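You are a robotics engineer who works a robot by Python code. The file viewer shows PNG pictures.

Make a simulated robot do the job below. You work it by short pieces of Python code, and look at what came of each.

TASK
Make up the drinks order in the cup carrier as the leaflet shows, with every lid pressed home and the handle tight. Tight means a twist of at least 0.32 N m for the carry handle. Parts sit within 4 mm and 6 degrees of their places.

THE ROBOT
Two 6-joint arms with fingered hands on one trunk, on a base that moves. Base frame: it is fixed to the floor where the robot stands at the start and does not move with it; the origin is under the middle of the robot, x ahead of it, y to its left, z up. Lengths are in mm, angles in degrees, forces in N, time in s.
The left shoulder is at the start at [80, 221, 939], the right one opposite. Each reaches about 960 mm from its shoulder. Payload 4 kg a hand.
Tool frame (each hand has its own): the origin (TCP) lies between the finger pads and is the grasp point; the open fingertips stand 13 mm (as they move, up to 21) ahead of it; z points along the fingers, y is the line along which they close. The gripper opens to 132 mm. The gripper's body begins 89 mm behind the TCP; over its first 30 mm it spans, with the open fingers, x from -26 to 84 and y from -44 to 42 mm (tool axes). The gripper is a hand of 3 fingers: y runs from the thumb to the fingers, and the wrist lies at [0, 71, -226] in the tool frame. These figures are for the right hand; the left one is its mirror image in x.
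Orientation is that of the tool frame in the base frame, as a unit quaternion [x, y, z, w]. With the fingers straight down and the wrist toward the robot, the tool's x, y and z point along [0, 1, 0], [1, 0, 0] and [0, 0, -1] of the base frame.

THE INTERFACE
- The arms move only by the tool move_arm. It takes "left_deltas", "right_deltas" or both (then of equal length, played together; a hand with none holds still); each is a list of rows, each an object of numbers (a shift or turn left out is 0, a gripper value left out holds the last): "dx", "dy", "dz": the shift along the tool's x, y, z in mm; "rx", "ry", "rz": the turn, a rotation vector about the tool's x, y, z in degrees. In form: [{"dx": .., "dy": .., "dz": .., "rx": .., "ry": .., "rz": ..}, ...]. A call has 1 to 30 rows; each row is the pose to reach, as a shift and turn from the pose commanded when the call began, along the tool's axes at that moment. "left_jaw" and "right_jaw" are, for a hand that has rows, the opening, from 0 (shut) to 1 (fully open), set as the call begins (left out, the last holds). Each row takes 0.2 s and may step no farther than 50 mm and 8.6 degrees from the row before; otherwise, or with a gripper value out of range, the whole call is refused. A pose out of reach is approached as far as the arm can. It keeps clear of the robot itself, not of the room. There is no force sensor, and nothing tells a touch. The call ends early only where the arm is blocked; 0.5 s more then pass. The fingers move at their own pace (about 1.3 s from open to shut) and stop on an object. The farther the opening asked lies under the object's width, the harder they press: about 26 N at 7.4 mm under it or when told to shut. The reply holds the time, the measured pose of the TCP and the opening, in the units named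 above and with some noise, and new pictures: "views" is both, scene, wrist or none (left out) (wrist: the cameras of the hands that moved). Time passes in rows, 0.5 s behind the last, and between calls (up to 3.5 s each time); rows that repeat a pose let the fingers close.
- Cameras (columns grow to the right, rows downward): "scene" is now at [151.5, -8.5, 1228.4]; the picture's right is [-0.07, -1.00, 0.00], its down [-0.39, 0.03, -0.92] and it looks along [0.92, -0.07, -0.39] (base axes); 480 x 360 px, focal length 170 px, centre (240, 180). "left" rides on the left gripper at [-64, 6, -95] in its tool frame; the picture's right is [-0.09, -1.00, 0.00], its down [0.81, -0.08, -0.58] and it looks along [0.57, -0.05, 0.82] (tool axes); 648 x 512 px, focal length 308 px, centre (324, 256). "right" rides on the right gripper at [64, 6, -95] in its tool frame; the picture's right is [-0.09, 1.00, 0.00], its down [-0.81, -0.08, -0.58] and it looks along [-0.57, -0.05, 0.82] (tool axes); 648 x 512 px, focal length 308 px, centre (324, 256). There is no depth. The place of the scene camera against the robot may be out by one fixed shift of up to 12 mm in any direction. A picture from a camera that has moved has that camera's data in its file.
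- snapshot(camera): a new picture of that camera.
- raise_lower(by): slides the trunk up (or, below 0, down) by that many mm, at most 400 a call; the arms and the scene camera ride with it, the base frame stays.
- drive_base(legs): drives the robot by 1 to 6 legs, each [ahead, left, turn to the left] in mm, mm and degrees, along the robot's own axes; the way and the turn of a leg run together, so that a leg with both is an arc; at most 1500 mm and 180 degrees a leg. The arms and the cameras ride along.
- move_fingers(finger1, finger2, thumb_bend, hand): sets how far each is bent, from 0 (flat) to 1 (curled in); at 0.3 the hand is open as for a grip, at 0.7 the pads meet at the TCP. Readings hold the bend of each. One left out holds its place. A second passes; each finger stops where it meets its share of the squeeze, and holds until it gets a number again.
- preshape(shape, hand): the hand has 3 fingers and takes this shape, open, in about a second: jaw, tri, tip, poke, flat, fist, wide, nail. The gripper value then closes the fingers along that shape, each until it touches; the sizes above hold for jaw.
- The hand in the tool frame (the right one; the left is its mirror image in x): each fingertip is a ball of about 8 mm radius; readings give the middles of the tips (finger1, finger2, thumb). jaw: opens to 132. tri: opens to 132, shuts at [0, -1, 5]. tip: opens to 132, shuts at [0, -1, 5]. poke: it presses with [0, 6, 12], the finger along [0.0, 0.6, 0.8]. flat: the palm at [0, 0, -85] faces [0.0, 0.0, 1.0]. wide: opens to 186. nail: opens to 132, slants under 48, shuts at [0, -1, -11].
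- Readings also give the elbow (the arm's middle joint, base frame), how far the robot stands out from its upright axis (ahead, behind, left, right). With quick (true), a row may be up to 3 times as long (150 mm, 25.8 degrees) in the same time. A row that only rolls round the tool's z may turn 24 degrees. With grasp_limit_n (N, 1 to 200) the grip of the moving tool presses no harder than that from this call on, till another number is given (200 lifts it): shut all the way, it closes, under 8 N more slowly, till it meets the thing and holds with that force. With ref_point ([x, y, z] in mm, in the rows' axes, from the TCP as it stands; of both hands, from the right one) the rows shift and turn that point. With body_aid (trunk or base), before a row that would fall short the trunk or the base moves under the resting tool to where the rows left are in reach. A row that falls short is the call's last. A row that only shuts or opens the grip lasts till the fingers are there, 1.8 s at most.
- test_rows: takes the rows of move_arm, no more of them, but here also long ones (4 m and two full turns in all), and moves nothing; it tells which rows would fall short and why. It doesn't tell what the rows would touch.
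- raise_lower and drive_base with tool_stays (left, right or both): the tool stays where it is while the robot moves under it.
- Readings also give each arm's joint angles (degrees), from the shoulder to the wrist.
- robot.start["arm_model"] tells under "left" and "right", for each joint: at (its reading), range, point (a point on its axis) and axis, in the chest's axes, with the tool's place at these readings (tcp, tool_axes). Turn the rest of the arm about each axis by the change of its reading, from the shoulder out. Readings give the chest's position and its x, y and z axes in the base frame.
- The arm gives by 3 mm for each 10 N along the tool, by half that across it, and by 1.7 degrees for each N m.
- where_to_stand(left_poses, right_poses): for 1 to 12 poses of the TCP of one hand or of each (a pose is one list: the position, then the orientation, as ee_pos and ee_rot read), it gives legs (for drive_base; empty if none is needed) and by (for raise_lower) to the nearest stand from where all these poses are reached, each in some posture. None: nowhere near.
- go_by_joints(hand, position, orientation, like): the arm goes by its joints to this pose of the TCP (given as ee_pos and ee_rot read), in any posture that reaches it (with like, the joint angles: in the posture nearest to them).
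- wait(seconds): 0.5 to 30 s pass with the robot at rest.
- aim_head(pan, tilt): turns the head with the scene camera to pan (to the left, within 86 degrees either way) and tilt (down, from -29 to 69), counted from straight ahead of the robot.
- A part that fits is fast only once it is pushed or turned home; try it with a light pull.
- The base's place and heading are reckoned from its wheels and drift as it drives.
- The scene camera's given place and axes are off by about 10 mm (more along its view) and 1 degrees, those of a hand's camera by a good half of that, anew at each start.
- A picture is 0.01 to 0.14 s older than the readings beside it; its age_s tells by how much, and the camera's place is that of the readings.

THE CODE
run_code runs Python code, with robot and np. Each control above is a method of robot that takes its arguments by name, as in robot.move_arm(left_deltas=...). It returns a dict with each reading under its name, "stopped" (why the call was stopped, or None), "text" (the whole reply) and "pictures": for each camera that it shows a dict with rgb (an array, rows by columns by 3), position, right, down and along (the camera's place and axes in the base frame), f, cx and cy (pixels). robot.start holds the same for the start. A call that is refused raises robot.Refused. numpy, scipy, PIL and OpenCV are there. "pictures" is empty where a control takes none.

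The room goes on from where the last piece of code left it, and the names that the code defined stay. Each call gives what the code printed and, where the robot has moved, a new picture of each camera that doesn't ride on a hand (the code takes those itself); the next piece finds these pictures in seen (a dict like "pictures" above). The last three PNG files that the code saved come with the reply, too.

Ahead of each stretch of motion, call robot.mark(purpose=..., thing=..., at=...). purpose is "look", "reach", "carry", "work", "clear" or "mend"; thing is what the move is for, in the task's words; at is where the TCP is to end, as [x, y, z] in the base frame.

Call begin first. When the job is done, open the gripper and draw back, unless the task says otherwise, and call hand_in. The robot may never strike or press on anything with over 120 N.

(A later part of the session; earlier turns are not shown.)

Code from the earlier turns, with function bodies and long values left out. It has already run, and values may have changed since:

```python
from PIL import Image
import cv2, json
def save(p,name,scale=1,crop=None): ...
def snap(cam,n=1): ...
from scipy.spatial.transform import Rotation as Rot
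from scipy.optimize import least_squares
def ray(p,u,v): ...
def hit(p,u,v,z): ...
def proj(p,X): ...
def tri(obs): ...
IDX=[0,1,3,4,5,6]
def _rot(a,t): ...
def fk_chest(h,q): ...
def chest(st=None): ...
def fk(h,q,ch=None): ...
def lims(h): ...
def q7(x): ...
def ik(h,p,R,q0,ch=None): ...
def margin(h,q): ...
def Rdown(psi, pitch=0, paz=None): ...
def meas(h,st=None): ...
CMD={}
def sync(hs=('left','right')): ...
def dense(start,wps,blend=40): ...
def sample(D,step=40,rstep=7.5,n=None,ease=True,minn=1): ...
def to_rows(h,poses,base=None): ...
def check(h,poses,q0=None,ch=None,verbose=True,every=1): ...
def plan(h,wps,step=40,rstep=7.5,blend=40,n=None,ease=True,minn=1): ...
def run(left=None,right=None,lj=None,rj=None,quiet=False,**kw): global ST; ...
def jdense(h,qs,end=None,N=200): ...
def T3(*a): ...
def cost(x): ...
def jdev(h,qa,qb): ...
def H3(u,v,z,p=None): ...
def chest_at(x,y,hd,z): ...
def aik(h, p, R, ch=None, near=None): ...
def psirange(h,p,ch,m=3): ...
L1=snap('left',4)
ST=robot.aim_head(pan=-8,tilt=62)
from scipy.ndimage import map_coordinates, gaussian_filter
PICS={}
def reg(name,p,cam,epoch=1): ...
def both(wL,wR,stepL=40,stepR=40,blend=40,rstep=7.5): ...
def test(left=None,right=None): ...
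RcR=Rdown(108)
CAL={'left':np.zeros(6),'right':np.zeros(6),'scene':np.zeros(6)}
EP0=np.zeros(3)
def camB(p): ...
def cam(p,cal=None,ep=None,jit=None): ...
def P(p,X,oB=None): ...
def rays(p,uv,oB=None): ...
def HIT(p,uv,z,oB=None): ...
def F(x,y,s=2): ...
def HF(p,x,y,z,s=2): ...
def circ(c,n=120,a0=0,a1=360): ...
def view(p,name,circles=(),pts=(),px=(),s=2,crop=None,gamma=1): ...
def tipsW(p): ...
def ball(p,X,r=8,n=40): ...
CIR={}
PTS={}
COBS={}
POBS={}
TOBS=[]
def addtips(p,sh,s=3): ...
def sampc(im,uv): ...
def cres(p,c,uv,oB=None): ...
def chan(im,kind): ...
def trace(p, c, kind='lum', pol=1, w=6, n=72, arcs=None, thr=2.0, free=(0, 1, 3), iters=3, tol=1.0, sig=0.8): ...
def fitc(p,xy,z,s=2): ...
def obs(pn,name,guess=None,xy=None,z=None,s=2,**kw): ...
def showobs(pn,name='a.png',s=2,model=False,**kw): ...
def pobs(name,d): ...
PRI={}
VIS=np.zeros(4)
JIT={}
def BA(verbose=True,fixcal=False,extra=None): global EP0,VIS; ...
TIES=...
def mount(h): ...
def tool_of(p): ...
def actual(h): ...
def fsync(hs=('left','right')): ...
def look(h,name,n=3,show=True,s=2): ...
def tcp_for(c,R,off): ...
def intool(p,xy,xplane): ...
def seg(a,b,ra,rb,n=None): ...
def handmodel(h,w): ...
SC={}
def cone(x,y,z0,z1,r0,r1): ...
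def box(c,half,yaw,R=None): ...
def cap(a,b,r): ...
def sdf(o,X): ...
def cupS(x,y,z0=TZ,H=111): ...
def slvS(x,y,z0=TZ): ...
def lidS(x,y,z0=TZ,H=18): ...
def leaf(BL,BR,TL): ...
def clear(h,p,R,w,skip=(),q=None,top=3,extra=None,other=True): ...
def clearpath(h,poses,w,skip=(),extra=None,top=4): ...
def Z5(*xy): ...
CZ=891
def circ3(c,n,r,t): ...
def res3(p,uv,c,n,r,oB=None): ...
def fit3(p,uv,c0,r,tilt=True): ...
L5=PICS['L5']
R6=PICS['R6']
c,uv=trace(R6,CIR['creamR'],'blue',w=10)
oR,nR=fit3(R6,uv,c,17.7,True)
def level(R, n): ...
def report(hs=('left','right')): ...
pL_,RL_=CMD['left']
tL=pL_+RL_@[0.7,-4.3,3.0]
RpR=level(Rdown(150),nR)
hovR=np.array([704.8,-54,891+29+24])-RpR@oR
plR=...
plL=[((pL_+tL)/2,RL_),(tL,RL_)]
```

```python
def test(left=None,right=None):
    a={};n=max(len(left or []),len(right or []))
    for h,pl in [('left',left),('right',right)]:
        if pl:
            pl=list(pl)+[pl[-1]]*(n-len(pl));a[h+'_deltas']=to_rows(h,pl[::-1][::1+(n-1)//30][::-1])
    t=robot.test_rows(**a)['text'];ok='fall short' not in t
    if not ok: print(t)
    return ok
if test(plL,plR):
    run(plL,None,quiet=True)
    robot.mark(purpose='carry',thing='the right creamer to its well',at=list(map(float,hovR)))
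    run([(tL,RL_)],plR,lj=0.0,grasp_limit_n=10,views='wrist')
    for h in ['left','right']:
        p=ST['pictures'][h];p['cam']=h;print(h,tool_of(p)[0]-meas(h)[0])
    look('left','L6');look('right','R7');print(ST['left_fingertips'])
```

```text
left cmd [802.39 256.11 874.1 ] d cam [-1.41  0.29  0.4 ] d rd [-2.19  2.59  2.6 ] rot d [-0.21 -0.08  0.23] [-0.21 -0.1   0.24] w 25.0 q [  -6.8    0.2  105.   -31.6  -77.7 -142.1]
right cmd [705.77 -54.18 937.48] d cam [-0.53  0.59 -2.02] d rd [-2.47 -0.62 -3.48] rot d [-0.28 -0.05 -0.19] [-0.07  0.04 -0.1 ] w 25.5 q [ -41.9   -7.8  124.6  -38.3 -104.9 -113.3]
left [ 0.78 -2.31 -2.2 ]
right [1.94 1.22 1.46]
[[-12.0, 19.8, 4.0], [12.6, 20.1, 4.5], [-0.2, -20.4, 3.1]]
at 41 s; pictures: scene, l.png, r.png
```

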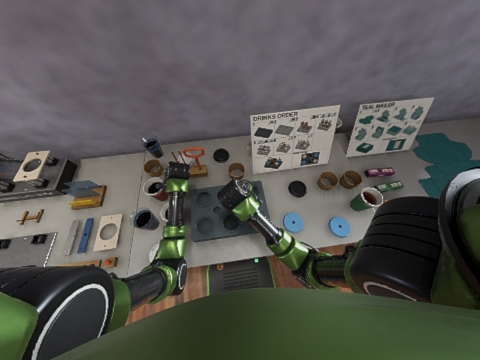

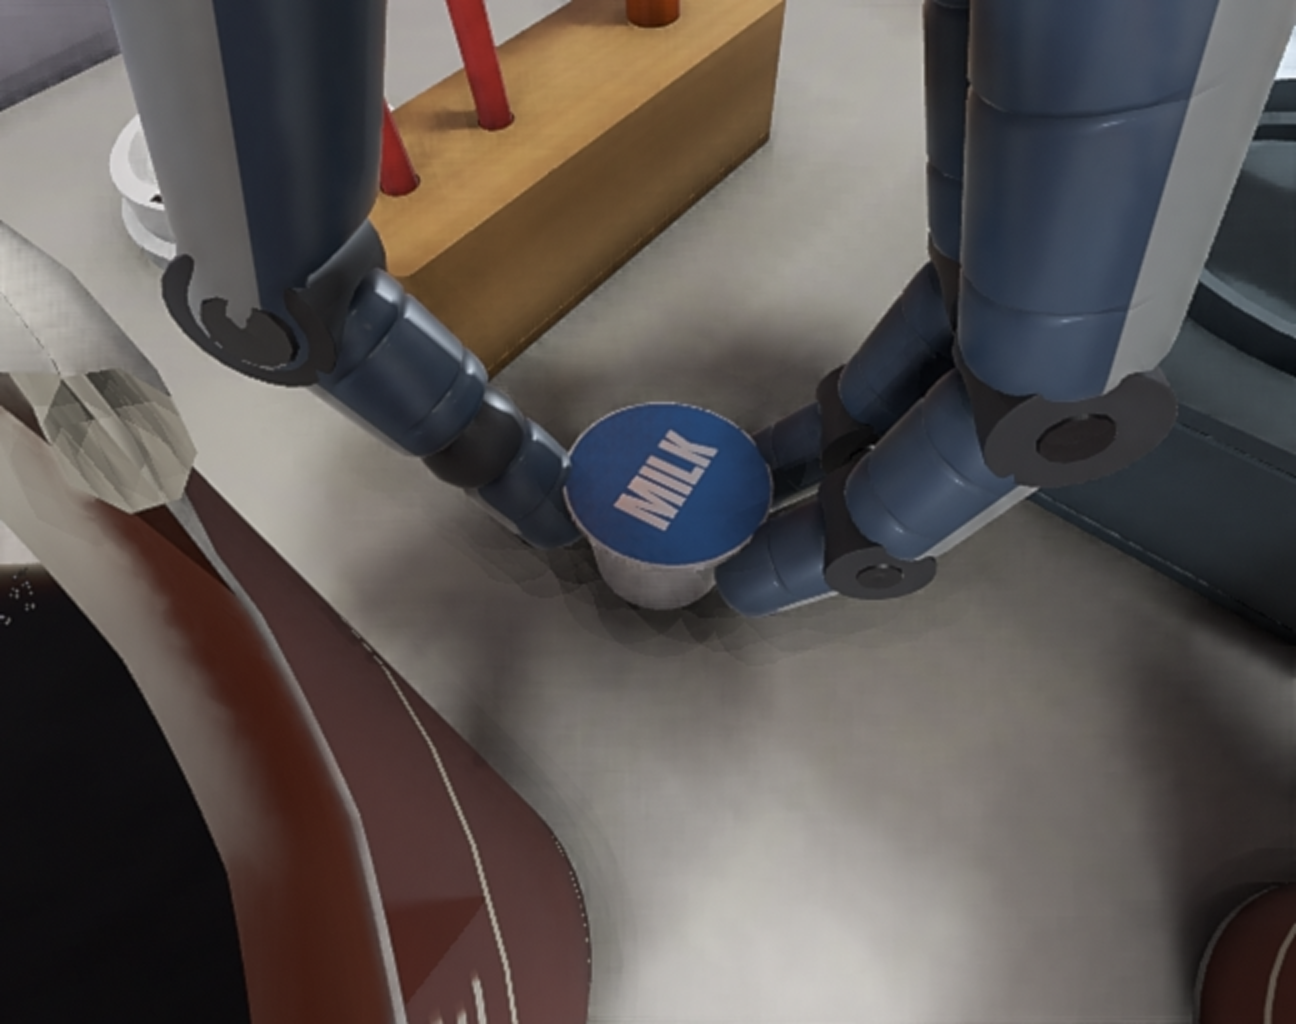

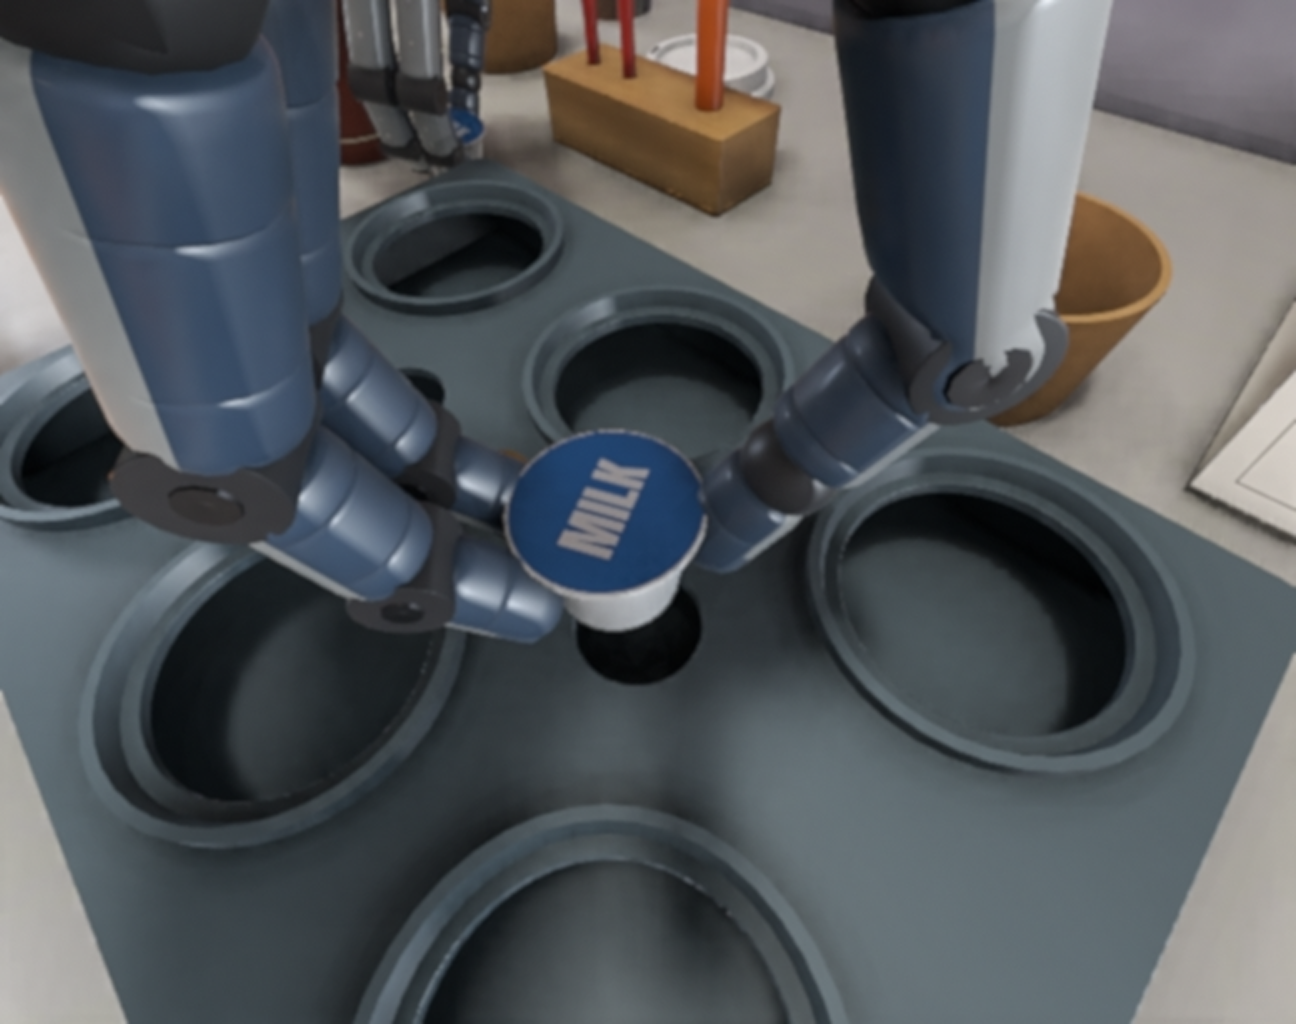

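```python
def handmask(p,load=None,grow=1.0):
    if p['cam']=='scene' or 'tips' not in p: return None
    t,R=p['tool'];tp=p['tips'];w=(tp[:2,1].mean()-tp[2,1])-16
    S,N=handmodel(p['cam'],w);S=S[[n[:3] in('fin','thu') for n in N]]
    if load is not None: S=np.vstack([S,load])
    m=np.zeros(p['rgb'].shape[:2],np.uint8)
    for s in S:
        uv=P(p,ball(p,t+R@s[:3],s[3]+grow,16));cv2.fillConvexPoly(m,np.round(uv).astype(np.int32),1)
    p['mask']=m;return m
_trace0=trace
def trace(p,c,kind='lum',pol=1,w=6,n=72,arcs=None,thr=2.0,free=(0,1,3),iters=3,tol=1.0,sig=0.8,far=None,near=None,usemask=True):
    im=gaussian_filter(chan(p['rgb'],kind),sig)[...,None];c=np.array(c,float);Hh,Ww=im.shape[:2];free=list(free);oB=cam(p)
    az=np.degrees(np.arctan2(c[1]-oB[0][1],c[0]-oB[0][0]))
    if far: arcs=[(az-far,az+far)]
    if near: arcs=[(az+180-near,az+180+near)]
    t=np.linspace(0,360,n,endpoint=False)
    if arcs: t=t[np.any([((t-a)%360)<=((b-a)%360) for a,b in arcs],0)]
    t=np.radians(t);m=p.get('mask') if usemask else None
    for it in range(iters):
        def at(t,r): return P(p,np.c_[c[0]+r*np.cos(t),c[1]+r*np.sin(t),np.full(len(t),c[2])],oB)
        a=at(t,c[3]);b=at(t+1e-3,c[3])-a;nn=np.c_[b[:,1],-b[:,0]];nn/=np.linalg.norm(nn,axis=1)[:,None]
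        nn*=np.sign(((at(t,c[3]+.1)-a)*nn).sum(1))[:,None]
        ww=w if it==0 else max(2,w/2**it);s=np.arange(-ww,ww+.01,.25)
        v=sampc(im,a[:,None]+nn[:,None]*s[None,:,None])[...,0];g=-np.gradient(v,s,axis=1);g=np.abs(g) if pol==0 else g*pol
        k=g.argmax(1);gm=g.max(1);ok=(gm>thr)&(k>0)&(k<len(s)-1)
        wt=np.clip(g-0.6*gm[:,None],0,None)*(np.abs(s[None]-s[k][:,None])<=1.5);so=(wt*s).sum(1)/(wt.sum(1)+1e-9)
        uv=a+nn*so[:,None];ok&=(uv[:,0]>2)&(uv[:,0]<Ww-2)&(uv[:,1]>2)&(uv[:,1]<Hh-2);uv=uv[ok]
        if m is not None: uv=uv[m[uv[:,1].astype(int),uv[:,0].astype(int)]==0]
        if len(uv)<6: return c,uv
        def f(x):
            cc=c.copy();cc[free]=x;return np.r_[cres(p,cc,uv,oB),0.1*(x-c[free])]
        if free: c[free]=least_squares(f,c[free],loss='cauchy',f_scale=0.6).x
    r=cres(p,c,uv,oB);return c,uv[np.abs(r)<tol]
R7=PICS['R7'];L6=PICS['L6']
c,uv=trace(R7,np.r_[R7['tool'][0]+R7['tool'][1]@oR,17.7],'blue',w=6);oR,nR=fit3(R7,uv,c,17.7,True)
c,uv=trace(L6,CIR['creamL2'],'blue',w=10);oL,nL=fit3(L6,uv,c,17.95,True)
handmask(R7,seg(oR,oR-nR*20,21,16));
for n_ in ['L2','L3','L4','L5','R3','R4','R5']: handmask(PICS[n_])
PICS['L1']['tool']=tool_of(L1);PICS['L1']['tips']=PICS['L2']['tips'];handmask(L1)
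obs('R7','wellR',xy=[(577,640),(636,685),(702,630),(680,672),(690,598)],kind='lin',pol=-1,w=3)
obs('R7','boreBR',xy=[(843,560),(940,493),(1060,545),(1127,650),(1090,715)],z=891,kind='lin',pol=-1,w=3,far=80)
obs('R7','boreBM',xy=[(555,395),(600,335),(660,322),(740,345),(762,400)],z=891,kind='lin',pol=-1,w=3,far=80)
obs('R7','boreBL',xy=[(373,265),(420,222),(480,212),(530,222),(543,245)],z=891,kind='lin',pol=-1,w=3,far=80)
obs('R7','boreFM',xy=[(150,715),(175,645),(245,570),(190,795)],z=891,kind='lin',pol=-1,w=3,far=80)
obs('R7','boreFR',xy=[(430,1010),(500,895),(610,860),(700,890),(785,1010)],z=891,kind='lin',pol=-1,w=3,far=120)
obs('R7','colBR',xy=[(808,570),(870,690),(1050,765),(1190,660),(1100,515),(950,453)],z=897,kind='lin',pol=1,w=3,near=90,thr=1)
obs('R7','colFM',xy=[(80,730),(120,610),(200,843),(380,770),(465,640)],z=897,kind='lin',pol=1,w=3,near=90,thr=1)
showobs('R7','a.png',gamma=.7)
```

```text
R7 centre [704.58 -53.08 941.67] tilt deg [-0.01  0.24] in tool [-0.18  1.09 -6.16] axis in tool [ -1.65   4.57 -99.88] rms 0.13
L6 centre [802.32 253.57 879.11] tilt deg [ 1.54 -7.07] in tool [ 2.33  0.87 -4.99] axis in tool [ -2.67   4.66 -99.86] rms 0.23
R7 wellR [707.12 -55.36 890.94  15.85] 40
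R7 boreBR [ 778.1  -102.04  891.     34.05] 32
R7 boreBM [760.62   6.86 891.    34.94] 28
R7 boreBL [742.67 115.77 891.    35.86] 25
R7 boreFM [634.92 -11.41 891.    34.24] 18
R7 boreFR [ 651.28 -121.33  891.     33.93] 10
R7 colBR [ 781.06 -101.48  897.     43.92] 32
R7 colFM [635.45  -5.65 897.    46.6 ] 10
at 41 s; pictures: a.png
```

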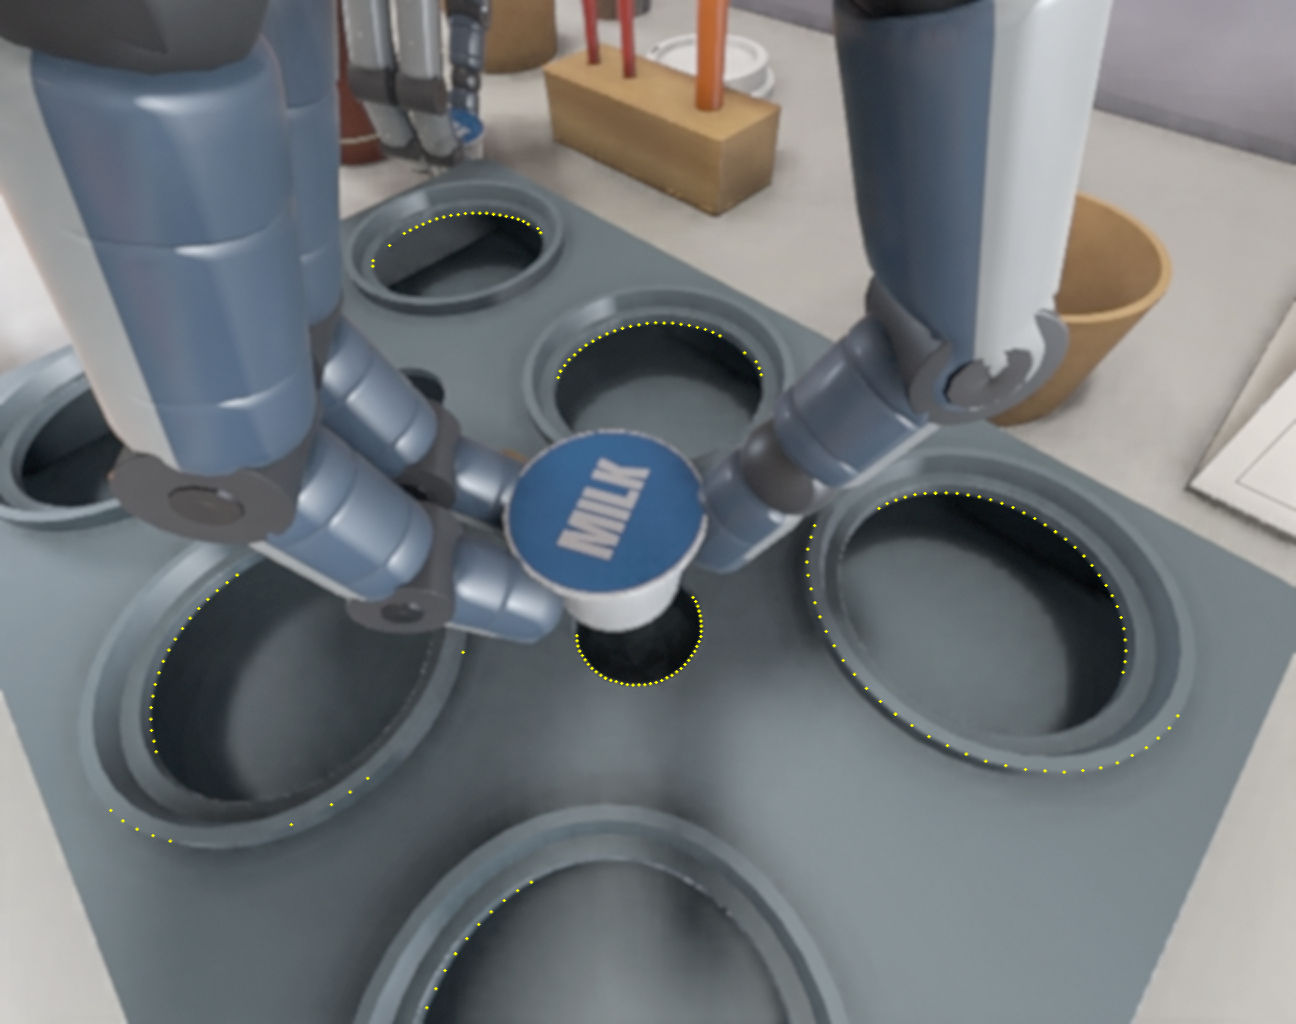

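```python
import inspect
CAR=np.array([696,2,8.7,131,115.])   # x,y,yaw,row pitch,column pitch
SLOT=dict(FL=(-.5,1),FM=(-.5,0),FR=(-.5,-1),BL=(.5,1),BM=(.5,0),BR=(.5,-1),wellL=(0,.5),wellR=(0,-.5),nut=(0,0))
def slot(k,car=None):
    car=CAR if car is None else car;a=np.radians(car[2]);u,v=SLOT[k][0]*car[3],SLOT[k][1]*car[4]
    return np.array([car[0]+u*np.cos(a)-v*np.sin(a),car[1]+u*np.sin(a)+v*np.cos(a)])
def slotof(n):
    if n in SLOT: return n
    if n[:4]=='bore' or n[:3]=='col': return n[-2:]
    if n[:3]=='nut': return 'nut'
JS=[0.6,0.08]
def BA(verbose=True,fixcal=False):
    global EP0,VIS,CAR
    used=sorted({k[0] for k in COBS}|{k[0] for k in POBS})
    cn=sorted({k[1] for k in COBS});pn=sorted({k[1] for k in POBS});ix={};x0=[]
    def add(k,v): ix[k]=np.arange(len(x0),len(x0)+len(v));x0.extend(v)
    for h in CAL: add(('cal',h),CAL[h])
    add('ep',EP0);add('vis',VIS);add('car',CAR)
    for n in cn: add(('c',n),CIR[n])
    for n in pn: add(('p',n),PTS[n])
    for n in used: add(('j',n),JIT.get(n,np.zeros(6)))
    x0=np.array(x0,float);blocks=[]
    def pidx(n): return np.r_[ix[('cal',PICS[n]['cam'])],ix[('j',n)],ix['ep'] if PICS[n]['epoch']==0 else []].astype(int)
    def oB(x,n): p=PICS[n];return cam(p,{p['cam']:x[ix[('cal',p['cam'])]]},x[ix['ep']],x[ix[('j',n)]])
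    for (n,c),uv in COBS.items():
        u=uv[np.linspace(0,len(uv)-1,min(len(uv),24)).astype(int)];w=np.sqrt(min(len(uv),48)/len(u))/1.2
        blocks.append((('C',n,c),np.r_[pidx(n),ix[('c',c)]],lambda x,n=n,c=c,u=u,w=w:w*cres(PICS[n],x[ix[('c',c)]],u,oB(x,n)),w))
    for (n,c),uv in POBS.items():
        blocks.append((('P',n,c),np.r_[pidx(n),ix[('p',c)]],lambda x,n=n,c=c,uv=uv:(P(PICS[n],x[ix[('p',c)]],oB(x,n))[0]-uv)/1.0,1/1.0))
    for n,k,uv in TOBS:
        def f(x,n=n,k=k,uv=uv):
            p=PICS[n];t,R=p['tool'];v=x[ix['vis']];o=np.r_[0,v[:2]] if k<2 else np.r_[0,v[2:]]
            return (P(p,t+R@(p['tips'][k]+o),cam(p,{p['cam']:x[ix[('cal',p['cam'])]]}))[0]-uv)/3.0
        blocks.append((('T',n,k),np.r_[ix[('cal',PICS[n]['cam'])],ix['vis']],f,1/3))
    for h in CAL:
        sg=np.r_[[4]*3,[.5]*3] if h!='scene' else np.r_[[10]*3,[1]*3];c0=CAL[h].copy()
        blocks.append((('pri',h,0),ix[('cal',h)],(lambda x,h=h,sg=sg:x[ix[('cal',h)]]/sg) if not fixcal else (lambda x,h=h,c0=c0:(x[ix[('cal',h)]]-c0)*100),1))
    blocks.append((('pri','ep',0),ix['ep'],lambda x:x[ix['ep']]/[10,10,1],1));blocks.append((('pri','vis',0),ix['vis'],lambda x:x[ix['vis']]/1.5,1))
    for n in used: blocks.append((('pri',n,'j'),ix[('j',n)],lambda x,n=n:x[ix[('j',n)]]/np.r_[[JS[0]]*3,[JS[1]]*3]/(1 if PICS[n]['epoch'] else 2),1))
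    for n in cn:
        blocks.append((('pri',n,'c'),ix[('c',n)],lambda x,n=n,c0=np.array(CIR[n]):(x[ix[('c',n)]]-c0)/30,1))
        if slotof(n): blocks.append((('tie',n,'s'),np.r_[ix[('c',n)][:2],ix['car']],lambda x,n=n:(x[ix[('c',n)][:2]]-slot(slotof(n),x[ix['car']]))/(0.05 if n[:4]!='well' else 0.3),1))
    for grp,sg in TIES:
        ii=np.array([ix[('c',n)][i] for n,i in grp if n in cn],int)
        if len(ii)>1: blocks.append((('tie',grp[0],0),ii,lambda x,ii=ii,sg=sg:(x[ii]-x[ii].mean())/sg,1))
    for (n,i),(v,sg) in PRI.items():
        if n in cn: ii=ix[('c',n)][i:i+1];blocks.append((('pri',n,i),ii,lambda x,ii=ii,v=v,sg=sg:(x[ii]-v)/sg,1))
    x=x0.copy()
    for it in range(8):
        Hs=np.zeros((len(x),len(x)));g=np.zeros(len(x))
        for key,ii,f,w in blocks:
            r=f(x);J=np.zeros((len(r),len(ii)))
            for a,i in enumerate(ii):
                x[i]+=1e-3;J[:,a]=(f(x)-r)/1e-3;x[i]-=1e-3
            ww=1/(1+(r/2.)**2) if key[0] in 'CPT' and it>0 else np.ones(len(r))
            Hs[np.ix_(ii,ii)]+=J.T@(J*ww[:,None]);g[ii]+=J.T@(r*ww)
        dx=-np.linalg.solve(Hs+1e-6*np.eye(len(x)),g);x+=dx
        if it>1 and np.abs(dx).max()<0.05: break
    sd=np.sqrt(np.diag(np.linalg.inv(Hs+1e-6*np.eye(len(x)))))
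    for h in CAL: CAL[h]=x[ix[('cal',h)]]
    EP0=x[ix['ep']];VIS=x[ix['vis']];CAR=x[ix['car']]
    for n in cn: CIR[n]=x[ix[('c',n)]]
    for n in pn: PTS[n]=x[ix[('p',n)]]
    for n in used: JIT[n]=x[ix[('j',n)]]
    for h in ['left','right']: print(h,CAL[h],'sd',sd[ix[('cal',h)]])
    print('car',CAR,sd[ix['car']])
    if verbose:
        for n in cn:
            if verbose is True or n in verbose: print(n,CIR[n],sd[ix[('c',n)]])
        for n in pn:
            if verbose is True or n in verbose: print(n,PTS[n],sd[ix[('p',n)]])
    bad=[(key,round(float(np.sqrt(np.mean(f(x)**2))/w),2)) for key,ii,f,w in blocks if key[0] in 'CP']
    print('worst px',sorted(bad,key=lambda a:-a[1])[:6])
K6=['FL','FM','FR','BL','BM','BR']
for pre in ['bore','col']:
    TIES.append(([(pre+k,2) for k in K6],.03));TIES.append(([(pre+k,3) for k in K6],.03))
TIES.append(([('wellL',2),('wellR',2)],.05));TIES.append(([('wellL',3),('wellR',3)],.1))
del COBS[('R7','colFM')];del POBS[('L1','fTL')]
def pockets(pn,ks,bore=True,col=True,w=3):
    for k in ks:
        b=CIR.get('boreBR');c=CIR.get('colBR')
        if bore: obs(pn,'bore'+k,guess=np.r_[slot(k),b[2:]],kind='lin',pol=-1,w=w,far=75,free=(0,1),thr=1.5)
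        if col: obs(pn,'col'+k,guess=np.r_[slot(k),c[2:]],kind='lin',pol=1,w=w,near=70,free=(0,1),thr=1.5)
pockets('L1',K6);pockets('R7',['BL','FL'],bore=False);pockets('L2',['BL'],col=False);pockets('L3',['BL'],col=False,w=6);pockets('R1',['BR'],col=False,w=5)
pobs('st1b',dict(R7=(593,60)));pobs('st2b',dict(R7=(628,74)));pobs('hdb',dict(R7=(709,104)));pobs('bBRt',dict(R7=(781,105)));pobs('bFLt',dict(R7=(544,69)))
pobs('bFRb',dict(R7=(716,214),L2=(745,808),L5=(753,149)))
BA();print({k:v for k,v in JIT.items()});showobs('L1','a.png',model=True)
```

```text
L1 boreFL [613.2  105.29 891.    34.05] 30
L1 colFL [614.25 105.12 897.    43.92] 28
L1 boreFM [630.13  -7.37 891.    34.05] 30
L1 colFM [631.32  -8.08 897.    43.92] 28
L1 boreFR [ 646.79 -116.89  891.     34.05] 18
L1 colFR [ 647.93 -121.1   897.     43.92] 20
L1 boreBL [741.94 124.43 891.    34.05] 29
L1 colBL [743.52 124.82 897.    43.92] 28
L1 boreBM [757.99  12.21 891.    34.05] 30
L1 colBM [760.42  11.83 897.    43.92] 28
L1 boreBR [773.81 -98.4  891.    34.05] 30
L1 colBR [ 777.19 -100.85  897.     43.92] 28
R7 colBL [745.88 123.86 897.    43.92] 24
R7 colFL [617.06 104.22 897.    43.92] 6
L2 boreBL [743.35 125.58 891.    34.05] 0
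L3 boreBL [743.35 125.58 891.    34.05] 0
R1 boreBR [ 780.22 -105.87  891.     34.05] 17
left [ 0.78 -4.6   0.02 -0.38  0.78  0.72] sd [0.72 0.72 1.19 0.13 0.15 0.13]
right [-4.27  1.43 -4.31  0.57 -0.93  0.45] sd [0.74 0.74 1.19 0.09 0.12 0.09]
car [698.04   1.7    8.72 131.55 114.81] [0.74 0.58 0.1  0.41 0.33]
blA [1020.87   62.27  850.81   47.22] [1.25 0.81 1.39 0.29]
blB [ 816.27 -340.5   850.83   47.09] [0.96 0.72 1.38 0.25]
boreBL [745.65 125.14 886.67  35.39] [0.79 0.67 1.31 0.23]
boreBM [763.05  11.66 886.67  35.39] [0.78 0.57 1.31 0.23]
boreBR [ 780.45 -101.81  886.66   35.38] [0.82 0.65 1.31 0.23]
boreFL [615.62 105.21 886.67  35.39] [0.76 0.7  1.31 0.23]
boreFM [633.03  -8.28 886.67  35.39] [0.75 0.61 1.31 0.23]
boreFR [ 650.43 -121.77  886.66   35.38] [0.79 0.69 1.31 0.23]
colBL [745.64 125.16 896.06  43.9 ] [0.79 0.67 1.3  0.18]
colBM [763.05  11.67 896.05  43.9 ] [0.78 0.57 1.3  0.18]
colBR [ 780.47 -101.8   896.05   43.9 ] [0.82 0.65 1.3  0.18]
colFL [615.62 105.22 896.05  43.9 ] [0.76 0.69 1.3  0.18]
colFM [633.02  -8.27 896.05  43.9 ] [0.75 0.61 1.3  0.18]
colFR [ 650.43 -121.75  896.05   43.9 ] [0.79 0.7  1.3  0.18]
creamL [848.06 187.21 878.38  17.95] [0.77 0.63 1.29 0.09]
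creamL2 [800.22 253.85 878.39  17.97] [0.74 0.68 1.29 0.1 ]
creamR [ 721.18 -480.99  878.38   17.69] [0.81 0.7  1.29 0.09]
nut [698.04   1.7  897.57  10.91] [0.74 0.58 1.59 0.71]
slvR1 [ 846.63 -486.64  904.31   44.29] [1.41 0.77 1.56 0.42]
wellL [689.18  58.5  889.04  15.67] [0.77 0.64 1.32 0.16]
wellR [706.59 -55.05 889.05  15.74] [0.76 0.61 1.32 0.12]
bBRt [934.93 134.39 891.2 ] [1.34 0.79 1.53]
bFLb [868.28 263.21 851.32] [1.05 0.79 1.68]
bFLt [868.13 262.92 891.01] [1.19 1.2  1.75]
bFRb [888.36 128.33 851.45] [1.03 0.9  1.55]
fBL [ 949.66 -373.07  865.82] [1.86 1.02 1.79]
fBR [ 966.53 -469.43  865.73] [2.22 1.07 1.96]
fTL [ 982.34 -368.05  924.42] [2.47 1.14 1.76]
fTR [ 999.37 -463.91  924.26] [2.31 1.04 1.65]
hdb [907.63 160.63 890.72] [1.04 0.7  1.38]
leafBR [ 972.93 -530.79  855.29] [2.5  1.27 2.12]
st1b [894.36 249.28 890.81] [1.   0.75 1.38]
st2b [898.93 219.88 890.88] [0.99 0.7  1.37]
worst px [(('P', 'L1', 'hdb'), 1.28), (('P', 'L3', 'hdb'), 1.16), (('P', 'R7', 'bFRb'), 0.98), (('P', 'R7', 'bFLt'), 0.96), (('P', 'L1', 'bFLb'), 0.93), (('P', 'L2', 'st1b'), 0.92)]
{'L2': array([ 0.12, -0.11,  0.21,  0.04,  0.02,  0.03]), 'L3': array([-0.11,  0.34,  0.1 , -0.04, -0.03, -0.02]), 'R1': array([ 0.37, -0.08, -0.42,  0.02,  0.06, -0.04]), 'R2': array([-0.54, -0.19, -0.3 ,  0.05, -0.1 , -0.07]), 'L1': array([ 0.51,  0.23,  0.68, -0.01,  0.07, -0.  ]), 'R3': array([ 0.37, -0.08, -0.45,  0.02,  0.03,  0.01]), 'R4': array([-0.5 ,  0.31, -0.05, -0.02, -0.02,  0.01]), 'L4': array([ 0.28,  0.48, -1.15, -0.04,  0.04, -0.  ]), 'R5': array([ 0.12, -0.15,  0.69,  0.01,  0.  , -0.  ]), 'L5': array([-0.09, -0.22,  0.84,  0.01, -0.02,  0.01]), 'R7': array([ 0.19, -0.41, -0.13,  0.01, -0.01,  0.01])}
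at 41 s; pictures: a.png
```

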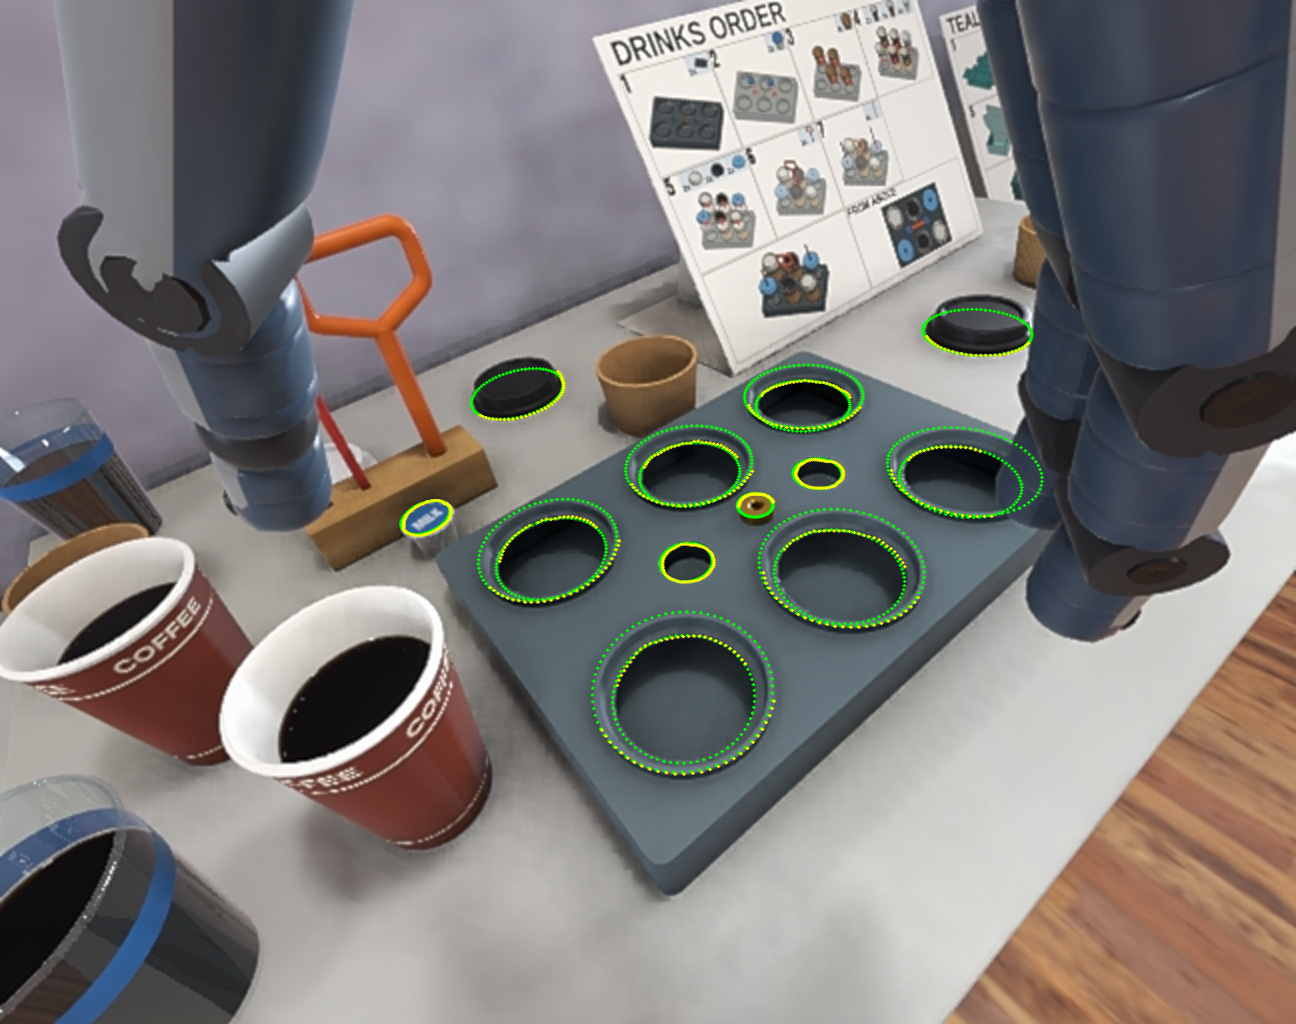

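```python
def camJ(p): return cam(p,jit=JIT.get(p['name']))
def toolJ(p):
    o,B=camB(p);j=JIT.get(p['name'],np.zeros(6));o=o+B@j[:3];B=B@Rot.from_rotvec(np.radians(j[3:])).as_matrix()
    m,Bm=mount(p['cam']);R=B@Bm.T;return o-R@m,R
def held(p,o_tool,r,kind='blue',tilt=True,**kw):
    t,R=p['tool'];c,uv=trace(p,np.r_[t+R@o_tool,r],kind,usemask=False,**kw);o,n=fit3(p,uv,c,r,tilt);p['huv']=uv;return o,n
def place_pose(h,p,o,n,target,lev=True):
    # commanded pose that puts the held point o (tool frame) on target, from picture p taken at the present pose
    t,R=toolJ(p);R2=level(R,n) if lev else R;t2=np.array(target,float)-R2@o
    cp,cR=CMD[h];return cp+(t2-t),R2@R.T@cR
oR,nR=held(R7,oR,17.7)
tp,tR=place_pose('right',R7,oR,nR,np.r_[CIR['wellR'][:2],889+28.5-8])
print(tp-CMD['right'][0])
pl=plan('right',[(tp+[0,0,16],tR),(tp,tR)],step=9,blend=6)
robot.mark(purpose='carry',thing='the right creamer into its well',at=list(map(float,tp)))
run(right=pl);look('right','R8');Image.open('r.png').save('a.png')
robot.mark(purpose='clear',thing='the right creamer',at=list(map(float,tp+[0,0,45])))
run(right=[(tp,tR)]+plan('right',[(tp+[0,0,45],tR)],step=20),rj=0.33);look('right','R9')
```

```text
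R7 centre [703.97 -52.95 941.98] tilt deg [-0.14  0.2 ] in tool [ 0.    1.7  -6.46] axis in tool [ -1.47   4.72 -99.88] rms 0.13
[  2.99  -1.82 -32.35]
right cmd [708.76 -56.   905.13] d cam [0.15 2.24 0.84] d rd [-0.16  0.5  -0.63] rot d [-0.5  -0.39 -0.13] [-0.41 -0.56 -0.26] w 26.1 q [ -41.2   -9.1  120.4  -37.6 -100.1 -110.3]
right cmd [708.76 -56.   950.13] d cam [ 0.67  0.56 -3.81] d rd [ 0.94  1.9  -5.23] rot d [-0.33 -0.19 -0.08] [-0.44 -0.05 -0.09] w 43.8 q [ -41.2   -6.9  125.7  -38.4 -106.1 -115.1]
at 45 s; pictures: scene, a.png, r.png
```

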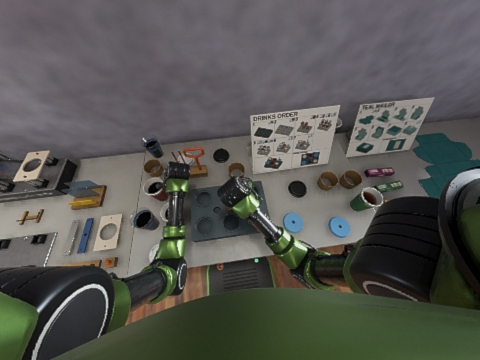

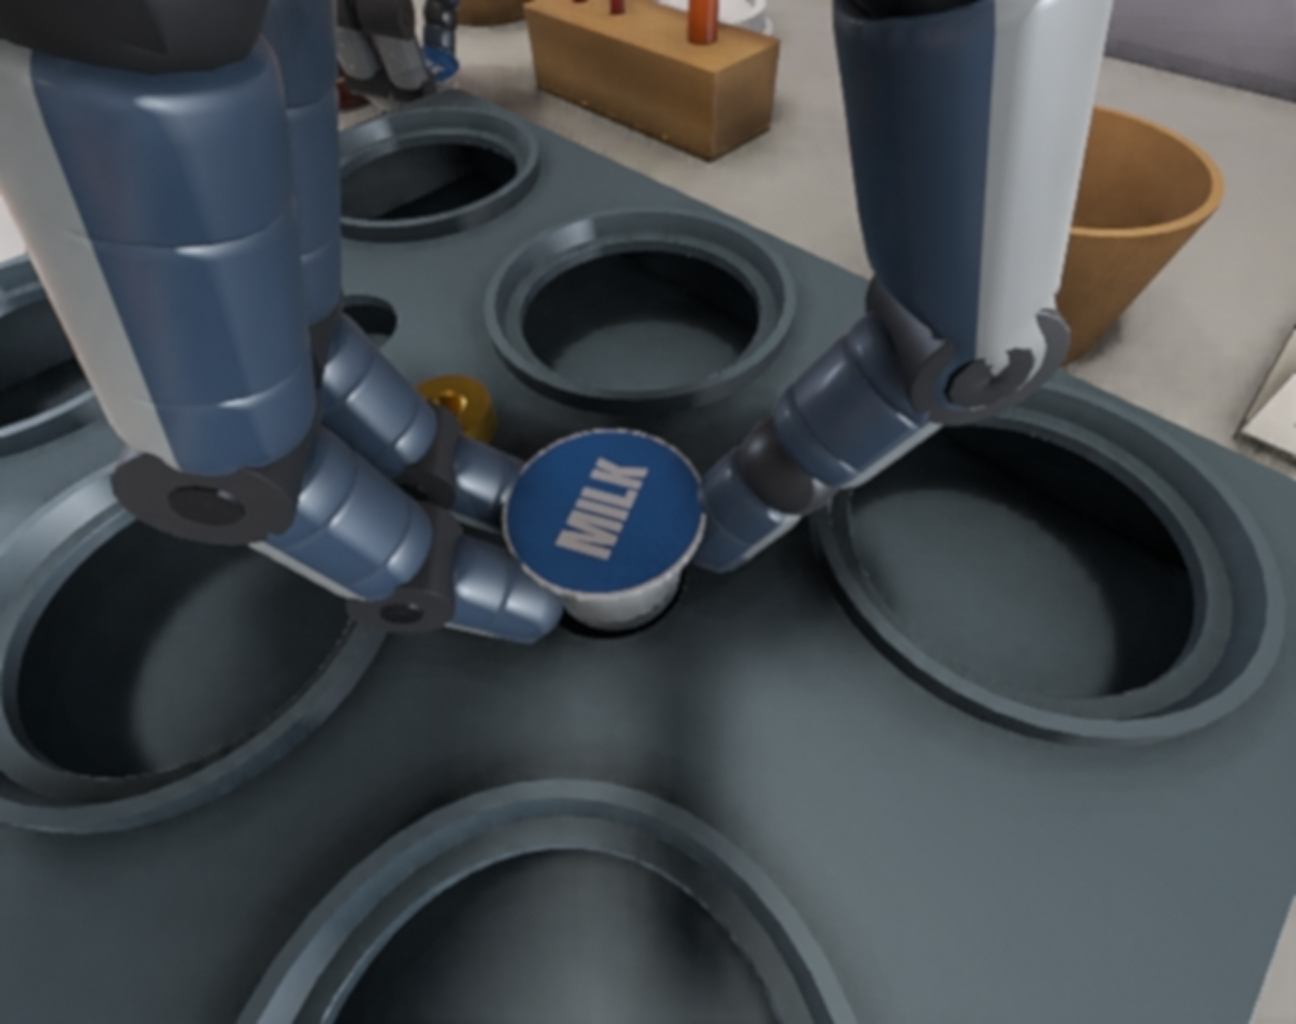

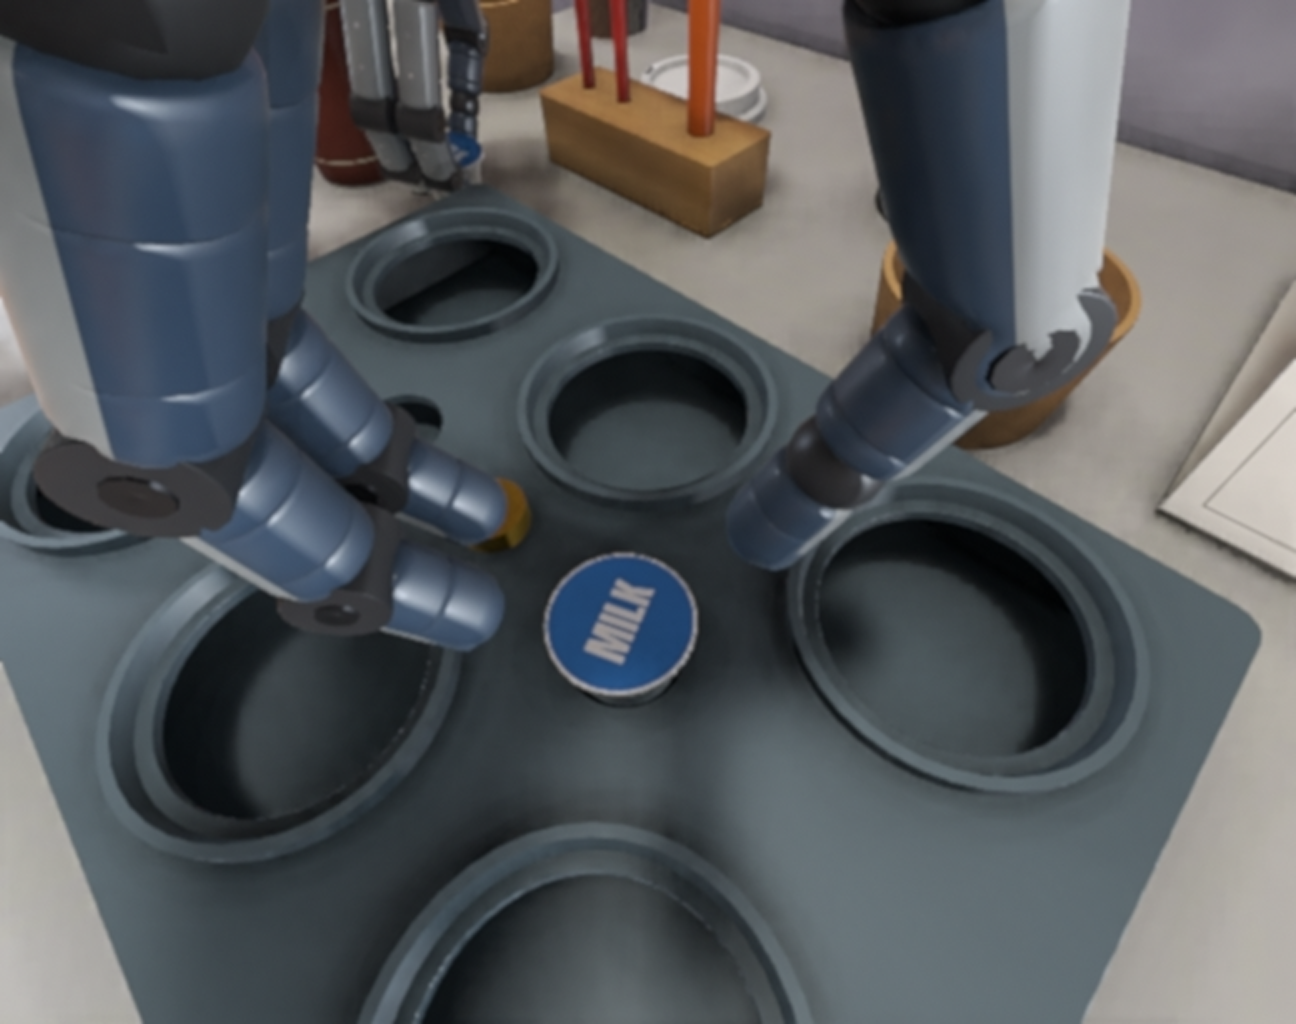

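```python
R8=PICS['R8'];R9=PICS['R9']
handmask(R8,seg(oR,oR-nR*20,21,16));handmask(R9)
for pn in ['R8','R9']: pockets(pn,['BM','BR','BL'],w=4);pockets(pn,['FM'],col=False,w=4)
obs('R9','creamRw',guess=[706.6,-55,903,17.7],kind='blue',w=10);TIES[1][0].append(('creamRw',3))
BA(verbose=['creamRw','wellR','boreBM','colBM']);print(JIT['R8'],JIT['R9'])
SC.pop('creamL',None);SC['creamR']=cone(*slot('wellR'),880,904,15,19)
def spheres(h,p,R,w):
    S,N=handmodel(h,w);q=aik(h,p,R);A=np.c_[p+S[:,:3]@R.T,S[:,3]]
    if q is None: return A
    pts=fk(h,q)[2];return np.vstack([A,seg(pts[4],pts[3],38,45),seg(pts[3],pts[2],48,62),seg(pts[2],pts[1],55,50)])
def mutual(plL,plR,wl=100,wr=100):
    plL=plL or [CMD['left']];plR=plR or [CMD['right']];n=max(len(plL),len(plR));best=(999,0)
    for i in range(n):
        A=spheres('left',*plL[min(i,len(plL)-1)],wl);B=spheres('right',*plR[min(i,len(plR)-1)],wr)
        d=(np.linalg.norm(A[:,None,:3]-B[None,:,:3],axis=2)-A[:,None,3]-B[None,:,3]).min();best=min(best,(round(d,1),i))
    print('between arms',best);return best[0]
def vet(plL,plR,wl=100,wr=100,skipL=(),skipR=(),exL=None,exR=None):
    for h,pl,w,sk,ex in [('left',plL,wl,skipL,exL),('right',plR,wr,skipR,exR)]:
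        if pl: check(h,pl,verbose=False);clearpath(h,pl,w,('table',)+tuple(sk),ex)
    mutual(plL,plR,wl,wr);return test(plL,plR)
oL,nL=held(L6,oL,17.95)
RpL=level(Rdown(-135),nL);hovL=np.r_[slot('wellL'),889+28.5+22]-RpL@oL
RsR=Rdown(132);preR=np.array([846.6,-486.6,945])
pl0=CMD['left'];pr0=CMD['right']
plL,plR=both([(pl0[0]+[0,0,70],pl0[1]),((735,140,955),RpL),(hovL,RpL)],[((740,-170,975),Rdown(145)),((835,-440,970),RsR),(preR,RsR)],25,45,35)
ok=vet(plL,plR,26,110)
```

```text
R8 boreBM [763.31  14.55 886.66  35.38] 29
R8 colBM [763.39  14.64 896.05  43.9 ] 22
R8 boreBR [781.09 -99.92 886.66  35.38] 23
R8 colBR [780.95 -99.94 896.05  43.9 ] 22
R8 boreBL [745.16 129.29 886.66  35.38] 26
R8 colBL [745.91 129.24 896.05  43.9 ] 23
R8 boreFM [633.02  -8.27 886.66  35.38] 1
R9 boreBM [763.35  11.26 886.66  35.38] 27
R9 colBM [763.47  11.73 896.05  43.9 ] 28
R9 boreBR [ 780.5  -102.06  886.66   35.38] 30
R9 colBR [ 780.93 -101.98  896.05   43.9 ] 26
R9 boreBL [745.43 125.21 886.66  35.38] 21
R9 colBL [745.77 125.31 896.05  43.9 ] 26
R9 boreFM [633.29  -8.89 886.66  35.38] 17
R9 creamRw [707.78 -53.73 903.    17.82] 72
left [ 0.92 -4.54  0.02 -0.36  0.77  0.72] sd [0.71 0.72 1.18 0.13 0.15 0.13]
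right [-4.25  1.28 -4.31  0.56 -0.97  0.48] sd [0.67 0.72 1.16 0.07 0.1  0.08]
car [697.99   2.     8.73 131.44 114.76] [0.69 0.53 0.1  0.39 0.32]
boreBM [762.95  11.96 886.76  35.38] [0.74 0.53 1.29 0.2 ]
colBM [762.95  11.99 896.47  43.83] [0.74 0.53 1.27 0.16]
creamRw [707.5  -53.04 902.83  17.86] [0.79 0.91 2.08 0.19]
wellR [706.58 -54.74 889.3   15.73] [0.72 0.56 1.3  0.12]
worst px [(('P', 'L1', 'hdb'), 1.26), (('P', 'L3', 'hdb'), 1.17), (('P', 'R7', 'bFRb'), 1.03), (('P', 'L1', 'bFLb'), 0.92), (('P', 'L2', 'st1b'), 0.92), (('P', 'R7', 'bFLt'), 0.89)]
[-0.8  -1.11 -0.06  0.01 -0.07  0.03] [ 0.61  0.43  0.01  0.    0.02 -0.01]
L6 centre [801.36 253.93 880.71] tilt deg [ 1.63 -6.78] in tool [ 1.2   1.29 -6.46] axis in tool [ -2.93   4.2  -99.87] rms 0.27
left rows 13 worst err 0.0 min margin 11.2
left clearance [(15.2, 'redB', 'cam', 0), (20.0, 'carrier', 'fingerM', 0), (27.6, 'block', 'thumbM', 0), (29.7, 'st1', 'palm', 0)]
right rows 13 worst err 0.0 min margin 9.3
right clearance [(31.2, 'slvR1', 'fingerT', 12), (40.4, 'slvR2', 'thumbT', 12), (47.4, 'carrier', 'thumbT', 0), (47.5, 'creamR', 'fingerT', 1)]
between arms (np.float64(146.6), 0)
at 45 s; pictures: scene
```

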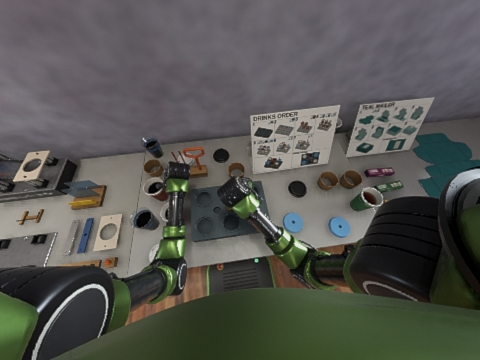

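```python
print('settled d',actual('right')[0]-CMD['right'][0],actual('left')[0]-CMD['left'][0])
robot.mark(purpose='carry',thing='the left creamer to its well (right hand reaches for a sleeve)',at=list(map(float,hovL)))
if ok:
    run(plL,plR,rj=0.85)
    look('left','L7');look('right','R10')
```

```text
settled d [ 0.67  0.56 -3.81] [-1.33  0.38  0.29]
left cmd [689.02  60.43 933.03] d cam [ 0.93 -0.82  2.14] d rd [-0.32 -0.43  2.97] rot d [-0.2  -0.16  0.03] [-0.19 -0.11  0.19] w 24.9 q [ -39.7   -8.3  125.1  -38.  -104.1 -117.9]
right cmd [ 846.6 -486.6  945. ] d cam [ 0.21  1.7  -1.14] d rd [-2.5  2.5 -1.5] rot d [-0.29  0.05  0.13] [-0.36 -0.02  0.09] w 114.4 q [  34.3    3.4  113.6  -14.5  -79.3 -160.2]
at 49 s; pictures: scene, l.png, r.png
```

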